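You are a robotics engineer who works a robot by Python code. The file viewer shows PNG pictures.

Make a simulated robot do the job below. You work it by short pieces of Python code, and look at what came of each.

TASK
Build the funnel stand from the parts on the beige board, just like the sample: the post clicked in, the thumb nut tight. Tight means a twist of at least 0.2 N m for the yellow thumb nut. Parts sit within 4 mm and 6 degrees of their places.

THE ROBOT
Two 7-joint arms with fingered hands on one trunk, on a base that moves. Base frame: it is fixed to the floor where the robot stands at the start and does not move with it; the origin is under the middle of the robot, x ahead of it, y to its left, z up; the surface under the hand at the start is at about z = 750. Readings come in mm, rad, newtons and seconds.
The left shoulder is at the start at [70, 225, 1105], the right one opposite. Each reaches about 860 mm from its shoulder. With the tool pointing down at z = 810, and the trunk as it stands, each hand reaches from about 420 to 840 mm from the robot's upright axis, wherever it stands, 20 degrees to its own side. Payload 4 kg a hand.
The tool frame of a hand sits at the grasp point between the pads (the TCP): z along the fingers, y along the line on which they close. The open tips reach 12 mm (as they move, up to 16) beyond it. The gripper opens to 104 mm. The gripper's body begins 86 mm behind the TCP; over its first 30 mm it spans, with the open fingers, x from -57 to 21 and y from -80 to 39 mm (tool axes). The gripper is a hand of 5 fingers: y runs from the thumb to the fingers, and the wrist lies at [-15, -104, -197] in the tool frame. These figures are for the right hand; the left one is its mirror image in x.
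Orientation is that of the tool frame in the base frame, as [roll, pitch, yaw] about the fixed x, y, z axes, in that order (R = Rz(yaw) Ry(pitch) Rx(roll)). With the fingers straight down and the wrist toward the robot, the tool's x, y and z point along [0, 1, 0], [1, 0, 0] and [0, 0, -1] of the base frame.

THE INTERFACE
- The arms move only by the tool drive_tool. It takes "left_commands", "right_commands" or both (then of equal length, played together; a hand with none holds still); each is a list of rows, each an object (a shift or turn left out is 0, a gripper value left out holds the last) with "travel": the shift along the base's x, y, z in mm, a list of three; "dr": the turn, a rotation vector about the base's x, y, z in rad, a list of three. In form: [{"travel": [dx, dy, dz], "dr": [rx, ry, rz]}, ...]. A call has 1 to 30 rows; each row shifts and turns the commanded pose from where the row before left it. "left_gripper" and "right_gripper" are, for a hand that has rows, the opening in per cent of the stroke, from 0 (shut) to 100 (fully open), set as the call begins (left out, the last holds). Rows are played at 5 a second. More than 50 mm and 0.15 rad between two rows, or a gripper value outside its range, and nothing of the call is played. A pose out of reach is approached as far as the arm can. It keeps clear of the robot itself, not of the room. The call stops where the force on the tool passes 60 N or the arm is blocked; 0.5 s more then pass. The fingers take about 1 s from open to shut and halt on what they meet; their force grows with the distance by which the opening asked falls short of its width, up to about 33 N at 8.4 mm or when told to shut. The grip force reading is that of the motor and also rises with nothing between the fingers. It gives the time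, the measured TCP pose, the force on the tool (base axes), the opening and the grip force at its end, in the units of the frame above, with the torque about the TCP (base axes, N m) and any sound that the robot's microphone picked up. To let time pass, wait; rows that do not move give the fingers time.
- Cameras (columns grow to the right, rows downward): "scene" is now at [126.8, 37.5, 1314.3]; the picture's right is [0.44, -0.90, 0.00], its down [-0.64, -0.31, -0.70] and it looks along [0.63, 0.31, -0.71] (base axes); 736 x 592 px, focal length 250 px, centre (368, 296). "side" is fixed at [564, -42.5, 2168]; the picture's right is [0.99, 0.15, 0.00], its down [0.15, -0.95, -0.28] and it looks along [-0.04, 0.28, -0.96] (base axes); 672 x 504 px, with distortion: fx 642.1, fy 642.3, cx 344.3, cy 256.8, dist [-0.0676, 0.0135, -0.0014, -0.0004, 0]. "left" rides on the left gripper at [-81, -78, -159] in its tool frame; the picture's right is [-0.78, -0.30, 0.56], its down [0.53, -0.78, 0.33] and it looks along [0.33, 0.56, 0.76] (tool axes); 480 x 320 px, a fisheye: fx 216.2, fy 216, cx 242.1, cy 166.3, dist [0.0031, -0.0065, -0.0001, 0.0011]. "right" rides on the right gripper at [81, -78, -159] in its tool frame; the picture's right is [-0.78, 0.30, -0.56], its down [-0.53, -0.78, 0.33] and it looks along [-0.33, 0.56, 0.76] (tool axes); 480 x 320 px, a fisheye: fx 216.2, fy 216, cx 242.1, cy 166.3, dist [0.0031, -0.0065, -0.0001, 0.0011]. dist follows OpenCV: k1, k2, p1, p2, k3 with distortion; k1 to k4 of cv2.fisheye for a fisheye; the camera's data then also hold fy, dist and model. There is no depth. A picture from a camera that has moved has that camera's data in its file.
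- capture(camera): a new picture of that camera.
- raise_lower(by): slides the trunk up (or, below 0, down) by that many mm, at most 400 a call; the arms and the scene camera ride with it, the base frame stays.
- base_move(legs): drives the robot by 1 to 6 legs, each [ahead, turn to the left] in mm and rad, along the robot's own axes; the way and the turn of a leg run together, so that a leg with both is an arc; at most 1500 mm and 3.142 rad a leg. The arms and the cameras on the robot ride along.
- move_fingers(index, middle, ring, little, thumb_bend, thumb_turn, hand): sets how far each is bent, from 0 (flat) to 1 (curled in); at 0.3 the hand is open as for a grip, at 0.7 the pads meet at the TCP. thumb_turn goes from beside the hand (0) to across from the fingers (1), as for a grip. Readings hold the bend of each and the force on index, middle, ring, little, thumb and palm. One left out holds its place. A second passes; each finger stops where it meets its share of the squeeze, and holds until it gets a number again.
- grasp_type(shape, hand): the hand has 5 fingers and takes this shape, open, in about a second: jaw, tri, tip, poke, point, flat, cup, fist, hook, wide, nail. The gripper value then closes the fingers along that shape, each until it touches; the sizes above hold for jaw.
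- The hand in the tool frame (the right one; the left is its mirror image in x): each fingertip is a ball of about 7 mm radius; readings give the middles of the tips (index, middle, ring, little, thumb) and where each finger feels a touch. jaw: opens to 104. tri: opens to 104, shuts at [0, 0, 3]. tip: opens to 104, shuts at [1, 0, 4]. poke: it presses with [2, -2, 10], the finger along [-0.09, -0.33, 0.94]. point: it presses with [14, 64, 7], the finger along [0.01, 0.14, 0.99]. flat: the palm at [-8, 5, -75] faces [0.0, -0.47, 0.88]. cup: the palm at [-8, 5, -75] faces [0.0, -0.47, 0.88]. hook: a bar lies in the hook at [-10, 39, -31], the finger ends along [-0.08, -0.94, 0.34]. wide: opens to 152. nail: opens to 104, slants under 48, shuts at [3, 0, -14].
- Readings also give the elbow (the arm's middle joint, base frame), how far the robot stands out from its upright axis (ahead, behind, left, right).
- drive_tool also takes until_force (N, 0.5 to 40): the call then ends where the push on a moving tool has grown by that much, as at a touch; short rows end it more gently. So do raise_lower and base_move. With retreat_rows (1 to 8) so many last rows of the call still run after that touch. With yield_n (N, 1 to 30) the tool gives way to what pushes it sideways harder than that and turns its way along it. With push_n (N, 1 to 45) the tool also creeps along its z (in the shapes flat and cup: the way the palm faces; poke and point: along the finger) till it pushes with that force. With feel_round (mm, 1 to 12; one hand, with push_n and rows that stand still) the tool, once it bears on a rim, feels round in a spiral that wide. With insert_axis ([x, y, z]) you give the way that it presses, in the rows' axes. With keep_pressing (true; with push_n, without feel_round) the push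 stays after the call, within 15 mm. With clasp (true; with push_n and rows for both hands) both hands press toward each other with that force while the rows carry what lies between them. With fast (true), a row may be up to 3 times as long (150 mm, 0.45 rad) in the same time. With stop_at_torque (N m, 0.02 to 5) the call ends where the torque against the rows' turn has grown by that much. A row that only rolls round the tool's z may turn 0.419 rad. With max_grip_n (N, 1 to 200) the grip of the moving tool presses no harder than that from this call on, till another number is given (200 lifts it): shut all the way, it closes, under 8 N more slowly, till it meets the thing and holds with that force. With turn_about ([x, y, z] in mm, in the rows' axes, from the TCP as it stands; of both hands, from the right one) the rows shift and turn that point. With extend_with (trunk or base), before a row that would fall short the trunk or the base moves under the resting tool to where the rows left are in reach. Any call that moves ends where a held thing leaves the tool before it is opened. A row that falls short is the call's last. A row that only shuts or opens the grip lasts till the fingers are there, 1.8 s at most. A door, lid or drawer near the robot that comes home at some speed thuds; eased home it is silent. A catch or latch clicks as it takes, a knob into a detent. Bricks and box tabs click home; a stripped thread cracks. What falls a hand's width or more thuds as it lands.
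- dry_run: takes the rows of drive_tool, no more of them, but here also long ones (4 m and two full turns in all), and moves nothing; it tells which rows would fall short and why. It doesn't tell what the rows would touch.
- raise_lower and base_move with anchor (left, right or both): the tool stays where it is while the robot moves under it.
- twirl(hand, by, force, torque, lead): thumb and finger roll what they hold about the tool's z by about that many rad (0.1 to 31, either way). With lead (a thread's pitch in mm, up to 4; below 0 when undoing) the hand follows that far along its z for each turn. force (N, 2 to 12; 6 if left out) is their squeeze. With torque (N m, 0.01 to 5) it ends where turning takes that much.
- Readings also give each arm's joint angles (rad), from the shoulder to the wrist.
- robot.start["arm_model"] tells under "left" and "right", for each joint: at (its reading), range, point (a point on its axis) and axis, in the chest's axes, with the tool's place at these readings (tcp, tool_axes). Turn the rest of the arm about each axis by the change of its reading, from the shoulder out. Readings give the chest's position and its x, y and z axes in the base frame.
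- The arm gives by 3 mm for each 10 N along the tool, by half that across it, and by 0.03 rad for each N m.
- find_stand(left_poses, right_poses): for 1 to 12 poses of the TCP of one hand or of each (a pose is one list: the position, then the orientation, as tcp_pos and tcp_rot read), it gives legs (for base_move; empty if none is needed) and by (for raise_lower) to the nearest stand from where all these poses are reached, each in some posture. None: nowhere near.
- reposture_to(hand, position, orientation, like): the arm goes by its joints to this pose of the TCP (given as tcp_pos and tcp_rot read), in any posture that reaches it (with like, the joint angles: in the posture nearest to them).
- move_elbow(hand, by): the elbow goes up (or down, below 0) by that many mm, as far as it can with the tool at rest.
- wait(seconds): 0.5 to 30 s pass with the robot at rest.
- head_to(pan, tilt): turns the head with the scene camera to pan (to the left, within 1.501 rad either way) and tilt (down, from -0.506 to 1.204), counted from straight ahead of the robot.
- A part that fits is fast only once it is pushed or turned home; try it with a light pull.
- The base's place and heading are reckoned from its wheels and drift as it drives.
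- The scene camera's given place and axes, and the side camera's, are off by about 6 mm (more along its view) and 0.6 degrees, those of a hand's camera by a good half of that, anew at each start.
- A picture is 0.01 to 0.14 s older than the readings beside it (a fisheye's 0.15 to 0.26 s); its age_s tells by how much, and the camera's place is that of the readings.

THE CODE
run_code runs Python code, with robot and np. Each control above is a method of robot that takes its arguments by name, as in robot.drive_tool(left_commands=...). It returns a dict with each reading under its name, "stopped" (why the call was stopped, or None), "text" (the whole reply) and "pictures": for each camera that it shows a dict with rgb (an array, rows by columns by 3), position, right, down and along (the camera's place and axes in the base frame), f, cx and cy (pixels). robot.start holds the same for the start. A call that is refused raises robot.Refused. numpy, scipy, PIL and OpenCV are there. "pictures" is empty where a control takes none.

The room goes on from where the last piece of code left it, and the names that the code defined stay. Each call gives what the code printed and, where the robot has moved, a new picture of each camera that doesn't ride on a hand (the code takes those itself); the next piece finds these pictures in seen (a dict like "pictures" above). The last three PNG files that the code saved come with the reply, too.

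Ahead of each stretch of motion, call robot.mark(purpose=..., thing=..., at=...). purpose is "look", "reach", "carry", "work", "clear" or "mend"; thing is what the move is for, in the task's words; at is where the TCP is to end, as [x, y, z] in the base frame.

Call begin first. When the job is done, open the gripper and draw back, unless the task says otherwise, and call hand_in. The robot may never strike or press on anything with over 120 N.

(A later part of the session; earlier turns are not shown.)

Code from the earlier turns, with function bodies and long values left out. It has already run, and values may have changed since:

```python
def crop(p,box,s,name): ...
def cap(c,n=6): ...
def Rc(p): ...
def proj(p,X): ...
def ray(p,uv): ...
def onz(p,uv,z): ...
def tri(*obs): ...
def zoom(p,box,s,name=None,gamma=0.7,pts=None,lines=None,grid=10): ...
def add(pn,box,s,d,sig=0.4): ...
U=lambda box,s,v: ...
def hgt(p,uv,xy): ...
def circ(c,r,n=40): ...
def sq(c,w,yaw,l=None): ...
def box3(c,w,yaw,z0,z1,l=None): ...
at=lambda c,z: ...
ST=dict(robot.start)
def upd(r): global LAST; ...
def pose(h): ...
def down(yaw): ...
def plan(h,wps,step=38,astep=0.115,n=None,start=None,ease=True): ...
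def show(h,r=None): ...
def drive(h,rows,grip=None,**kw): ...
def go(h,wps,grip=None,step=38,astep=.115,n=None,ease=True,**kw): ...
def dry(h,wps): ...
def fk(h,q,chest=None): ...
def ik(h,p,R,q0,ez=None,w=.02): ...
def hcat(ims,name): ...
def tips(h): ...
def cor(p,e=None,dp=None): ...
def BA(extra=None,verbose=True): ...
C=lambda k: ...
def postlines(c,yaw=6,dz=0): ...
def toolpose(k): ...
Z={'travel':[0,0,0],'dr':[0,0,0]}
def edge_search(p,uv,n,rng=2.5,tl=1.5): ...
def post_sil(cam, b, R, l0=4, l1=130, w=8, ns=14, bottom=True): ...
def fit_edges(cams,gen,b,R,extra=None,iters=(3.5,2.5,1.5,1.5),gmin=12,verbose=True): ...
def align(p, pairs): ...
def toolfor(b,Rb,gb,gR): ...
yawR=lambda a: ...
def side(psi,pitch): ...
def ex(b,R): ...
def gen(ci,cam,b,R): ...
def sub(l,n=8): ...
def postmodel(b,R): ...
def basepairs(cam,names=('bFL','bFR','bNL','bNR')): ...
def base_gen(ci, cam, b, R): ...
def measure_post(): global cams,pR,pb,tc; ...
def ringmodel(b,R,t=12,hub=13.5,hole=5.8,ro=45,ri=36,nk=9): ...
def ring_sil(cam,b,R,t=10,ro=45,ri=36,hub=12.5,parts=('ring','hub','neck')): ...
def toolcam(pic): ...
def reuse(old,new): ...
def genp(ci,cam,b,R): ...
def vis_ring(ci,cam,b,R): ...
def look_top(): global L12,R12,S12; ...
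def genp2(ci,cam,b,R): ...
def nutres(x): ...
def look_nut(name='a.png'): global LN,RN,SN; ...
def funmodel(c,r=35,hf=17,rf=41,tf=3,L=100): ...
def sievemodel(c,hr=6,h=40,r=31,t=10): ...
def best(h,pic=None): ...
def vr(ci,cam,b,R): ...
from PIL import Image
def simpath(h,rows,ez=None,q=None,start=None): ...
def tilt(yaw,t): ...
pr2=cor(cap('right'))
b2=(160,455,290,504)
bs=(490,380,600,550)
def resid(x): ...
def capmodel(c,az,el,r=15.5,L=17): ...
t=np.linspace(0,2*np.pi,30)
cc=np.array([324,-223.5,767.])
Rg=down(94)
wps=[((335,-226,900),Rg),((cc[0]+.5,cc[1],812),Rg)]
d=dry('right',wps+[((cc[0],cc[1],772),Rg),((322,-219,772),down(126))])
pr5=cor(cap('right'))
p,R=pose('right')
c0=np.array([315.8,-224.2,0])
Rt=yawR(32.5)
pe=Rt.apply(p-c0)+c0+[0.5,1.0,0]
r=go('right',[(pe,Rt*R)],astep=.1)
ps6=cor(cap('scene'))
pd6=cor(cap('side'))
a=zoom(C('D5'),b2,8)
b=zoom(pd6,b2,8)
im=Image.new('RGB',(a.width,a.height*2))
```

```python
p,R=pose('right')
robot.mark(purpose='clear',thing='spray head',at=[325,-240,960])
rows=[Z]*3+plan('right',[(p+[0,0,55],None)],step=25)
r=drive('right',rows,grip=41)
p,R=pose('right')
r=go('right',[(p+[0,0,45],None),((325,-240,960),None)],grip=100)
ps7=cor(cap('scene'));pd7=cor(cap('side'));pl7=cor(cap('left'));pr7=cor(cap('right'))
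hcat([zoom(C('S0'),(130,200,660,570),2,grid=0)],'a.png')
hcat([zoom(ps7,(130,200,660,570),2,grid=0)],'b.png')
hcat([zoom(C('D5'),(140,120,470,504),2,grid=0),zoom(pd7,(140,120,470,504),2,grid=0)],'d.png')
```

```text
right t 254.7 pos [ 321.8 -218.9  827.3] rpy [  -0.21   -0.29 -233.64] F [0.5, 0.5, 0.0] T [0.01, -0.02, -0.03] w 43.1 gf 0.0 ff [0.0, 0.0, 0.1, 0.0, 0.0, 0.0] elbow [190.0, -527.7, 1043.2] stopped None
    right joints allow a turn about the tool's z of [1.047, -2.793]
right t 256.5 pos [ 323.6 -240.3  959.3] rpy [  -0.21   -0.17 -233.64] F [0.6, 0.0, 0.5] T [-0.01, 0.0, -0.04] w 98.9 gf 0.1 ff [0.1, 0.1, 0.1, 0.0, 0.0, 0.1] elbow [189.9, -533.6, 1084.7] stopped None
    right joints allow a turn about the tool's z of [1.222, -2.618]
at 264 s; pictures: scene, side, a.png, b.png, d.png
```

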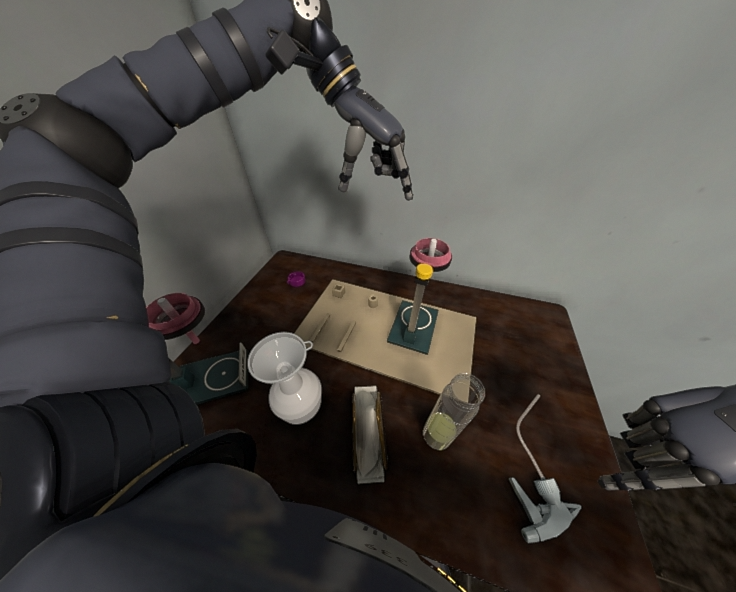

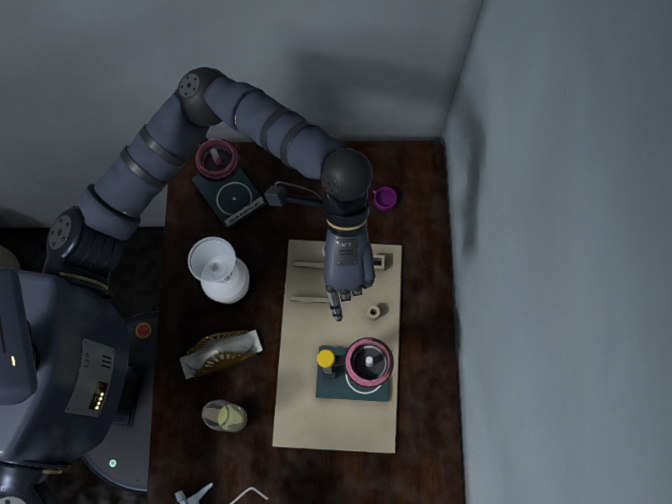

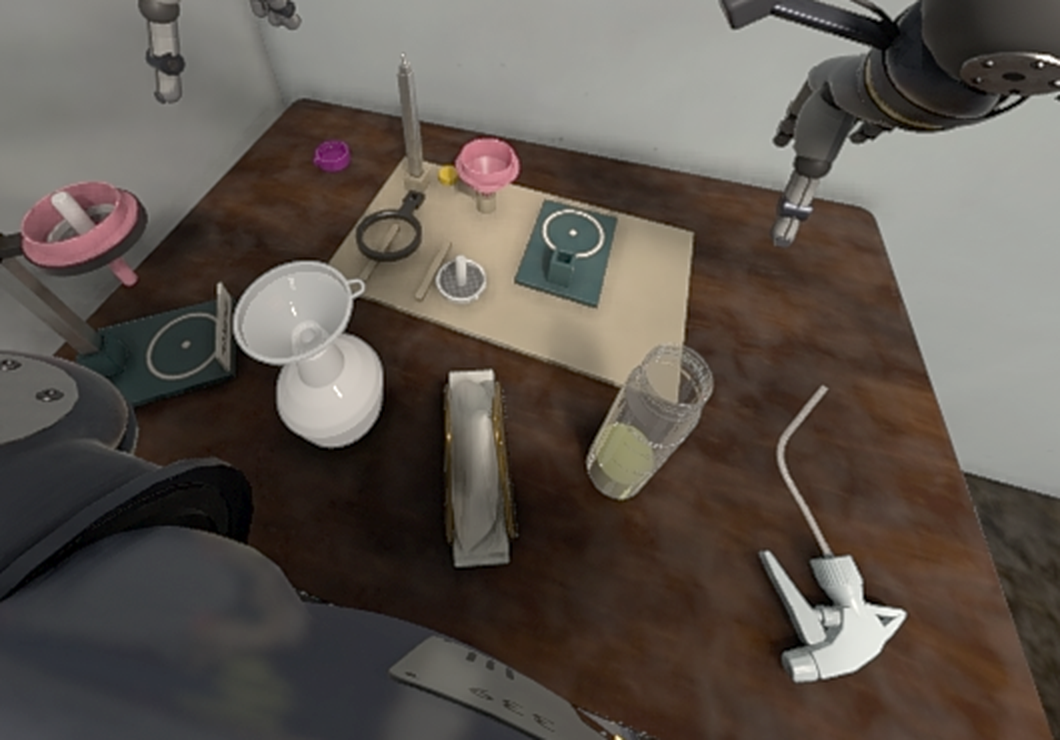

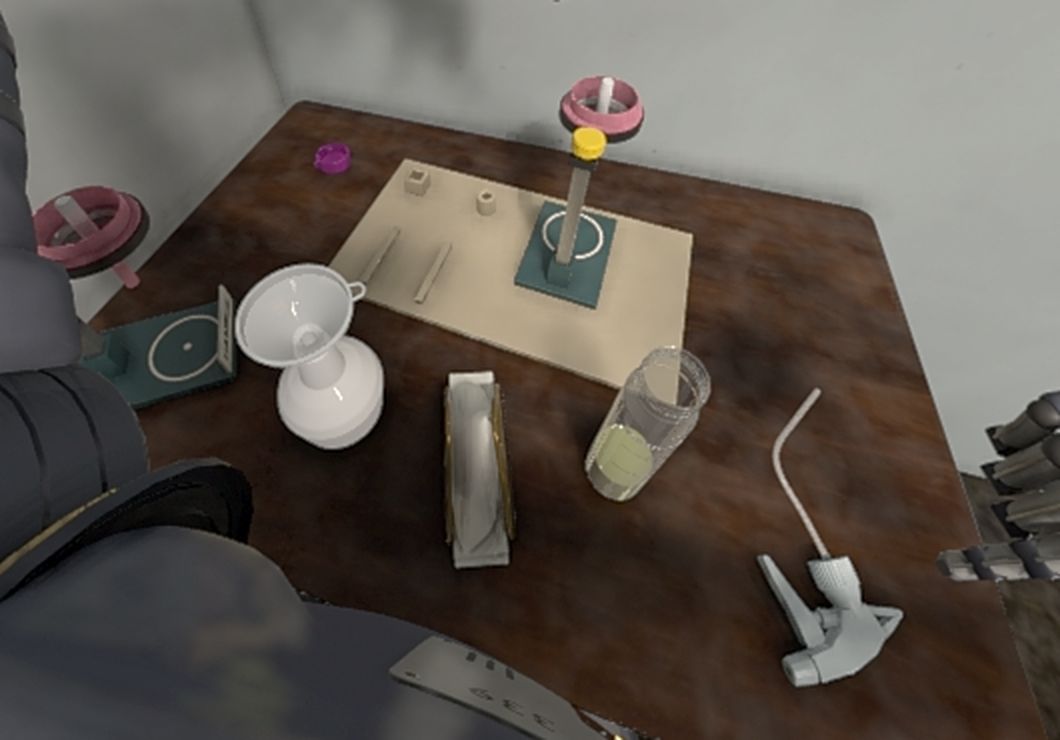

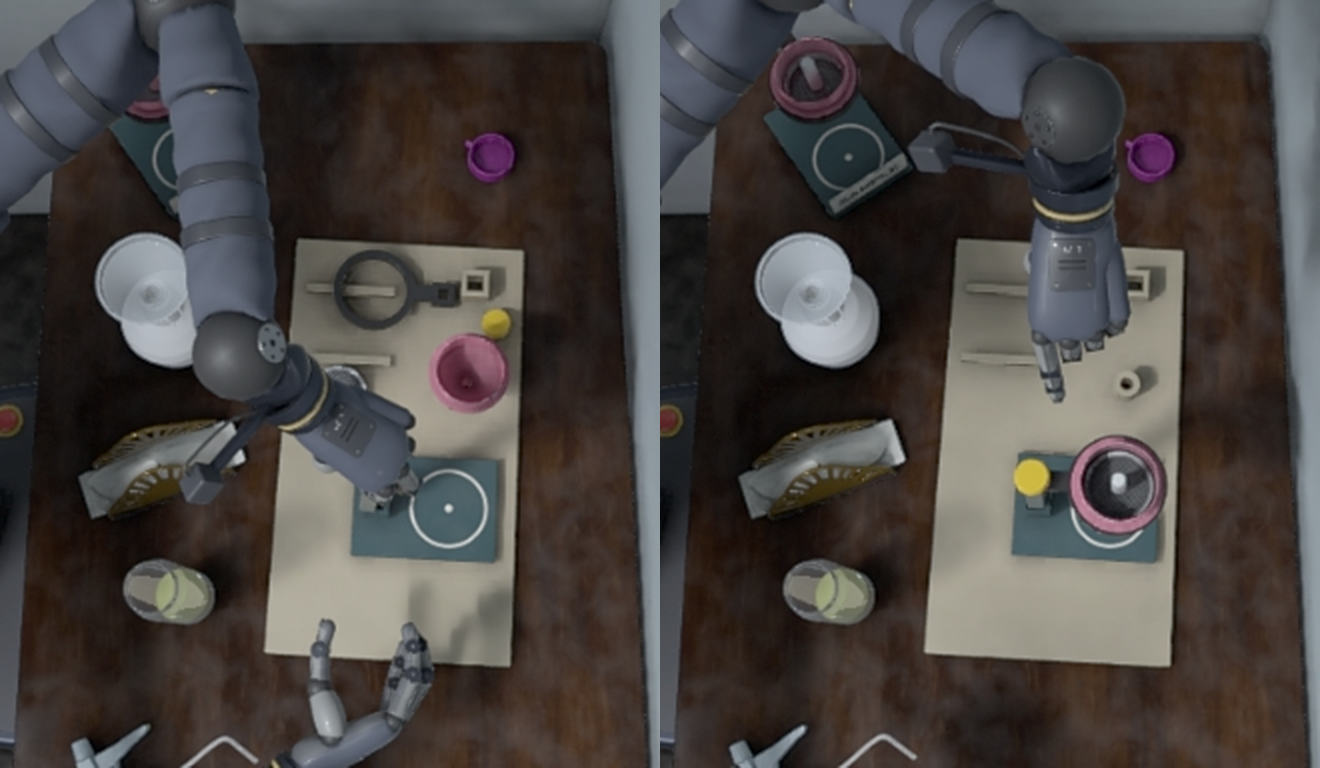

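```python
def zat(p,X,hw,s,gamma=.7):
    u,v=proj(p,np.array(X,float))[0];H,W=p['rgb'].shape[:2]
    u=int(np.clip(u,hw,W-hw));v=int(np.clip(v,hw,H-hw))
    return zoom(p,(u-hw,v-hw,u+hw,v+hw),s,gamma=gamma,grid=0)
F=[588,111,1000];Sm=[233,470,1000]
hcat([zat(pd7,F,36,9),zat(pd7,Sm,36,9)],'a.png')
hcat([zat(ps7,F,36,9),zat(C('S0'),Sm,45,7)],'b.png')
hcat([zat(pr2,[560,110,980],50,7),zat(pl7,[560,110,980],50,7)],'c.png')
```

```text
at 264 s; pictures: a.png, b.png, c.png
```

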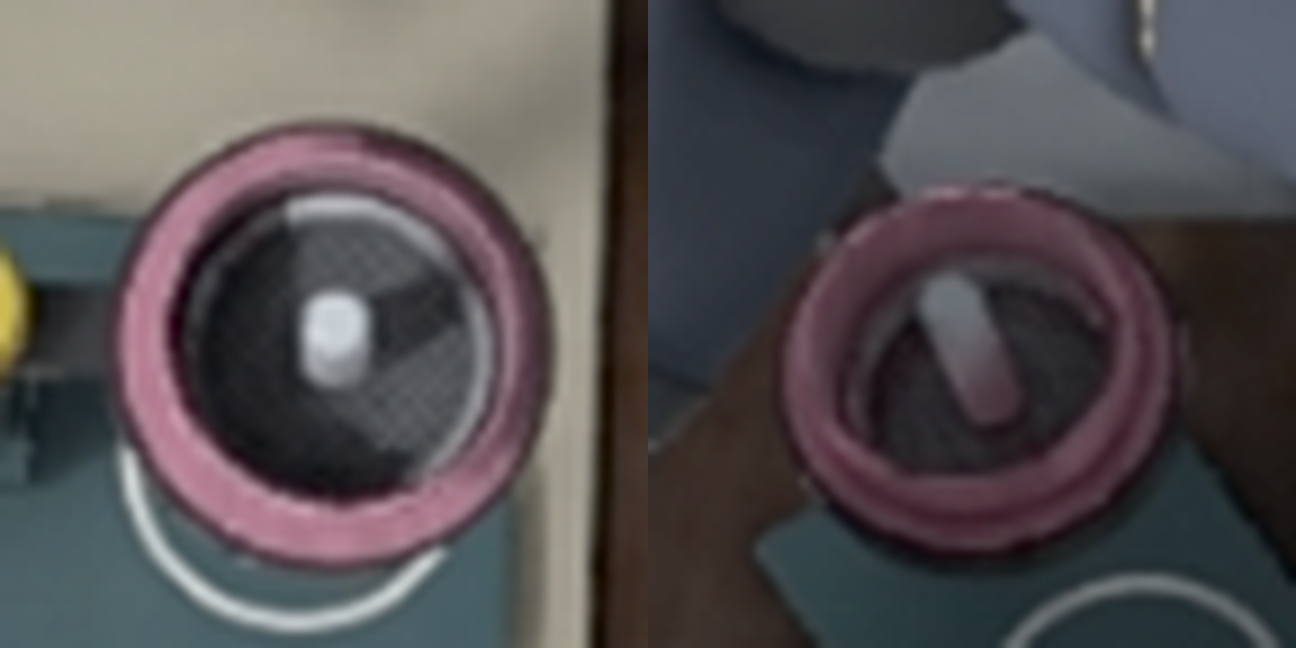

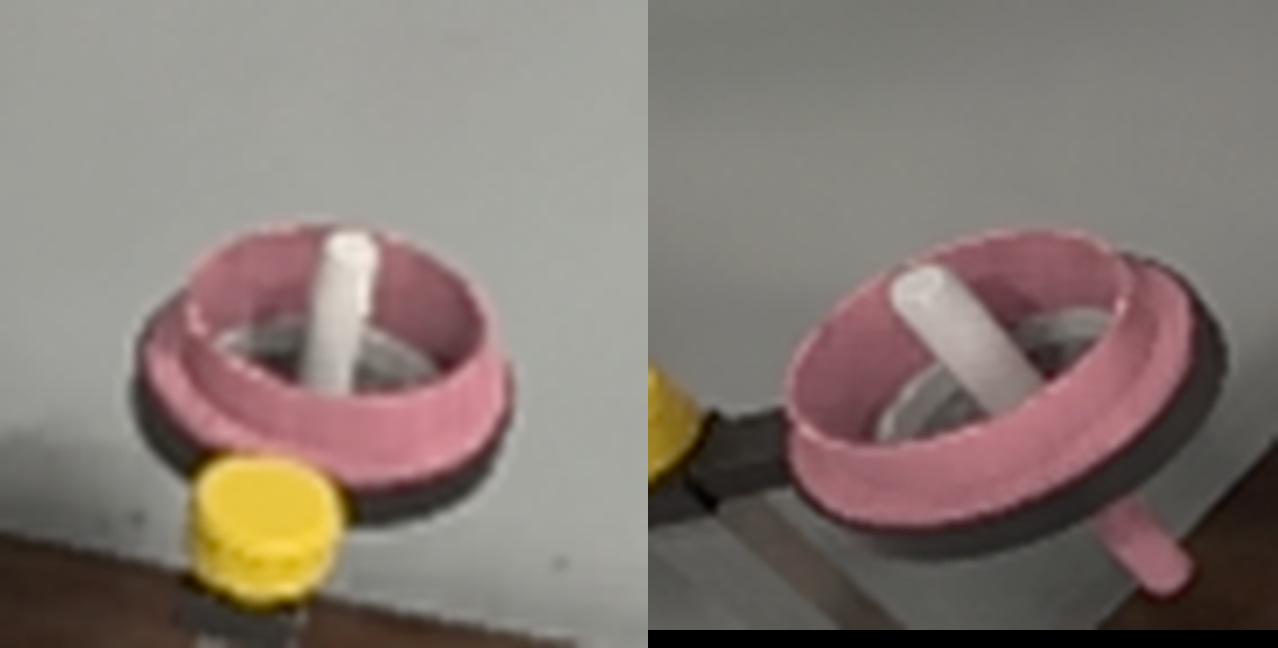

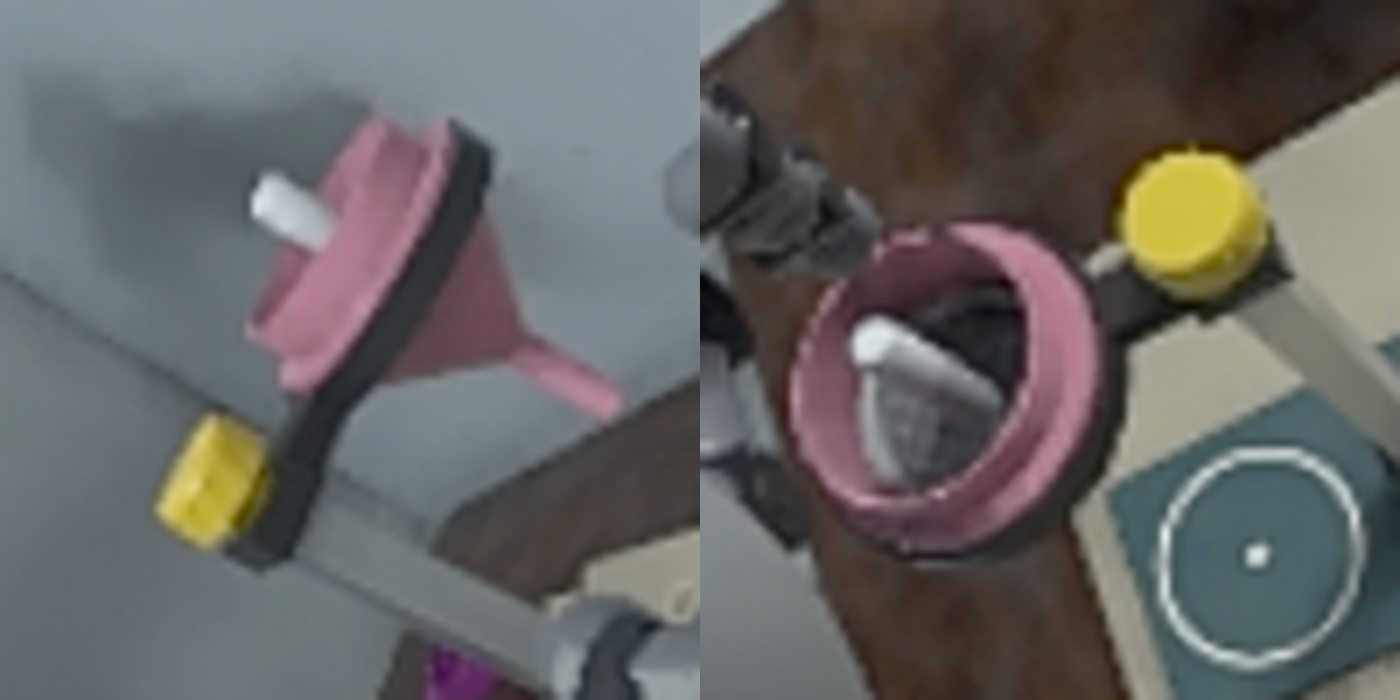

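Request:
hand_in()

```text
Handed in.
```

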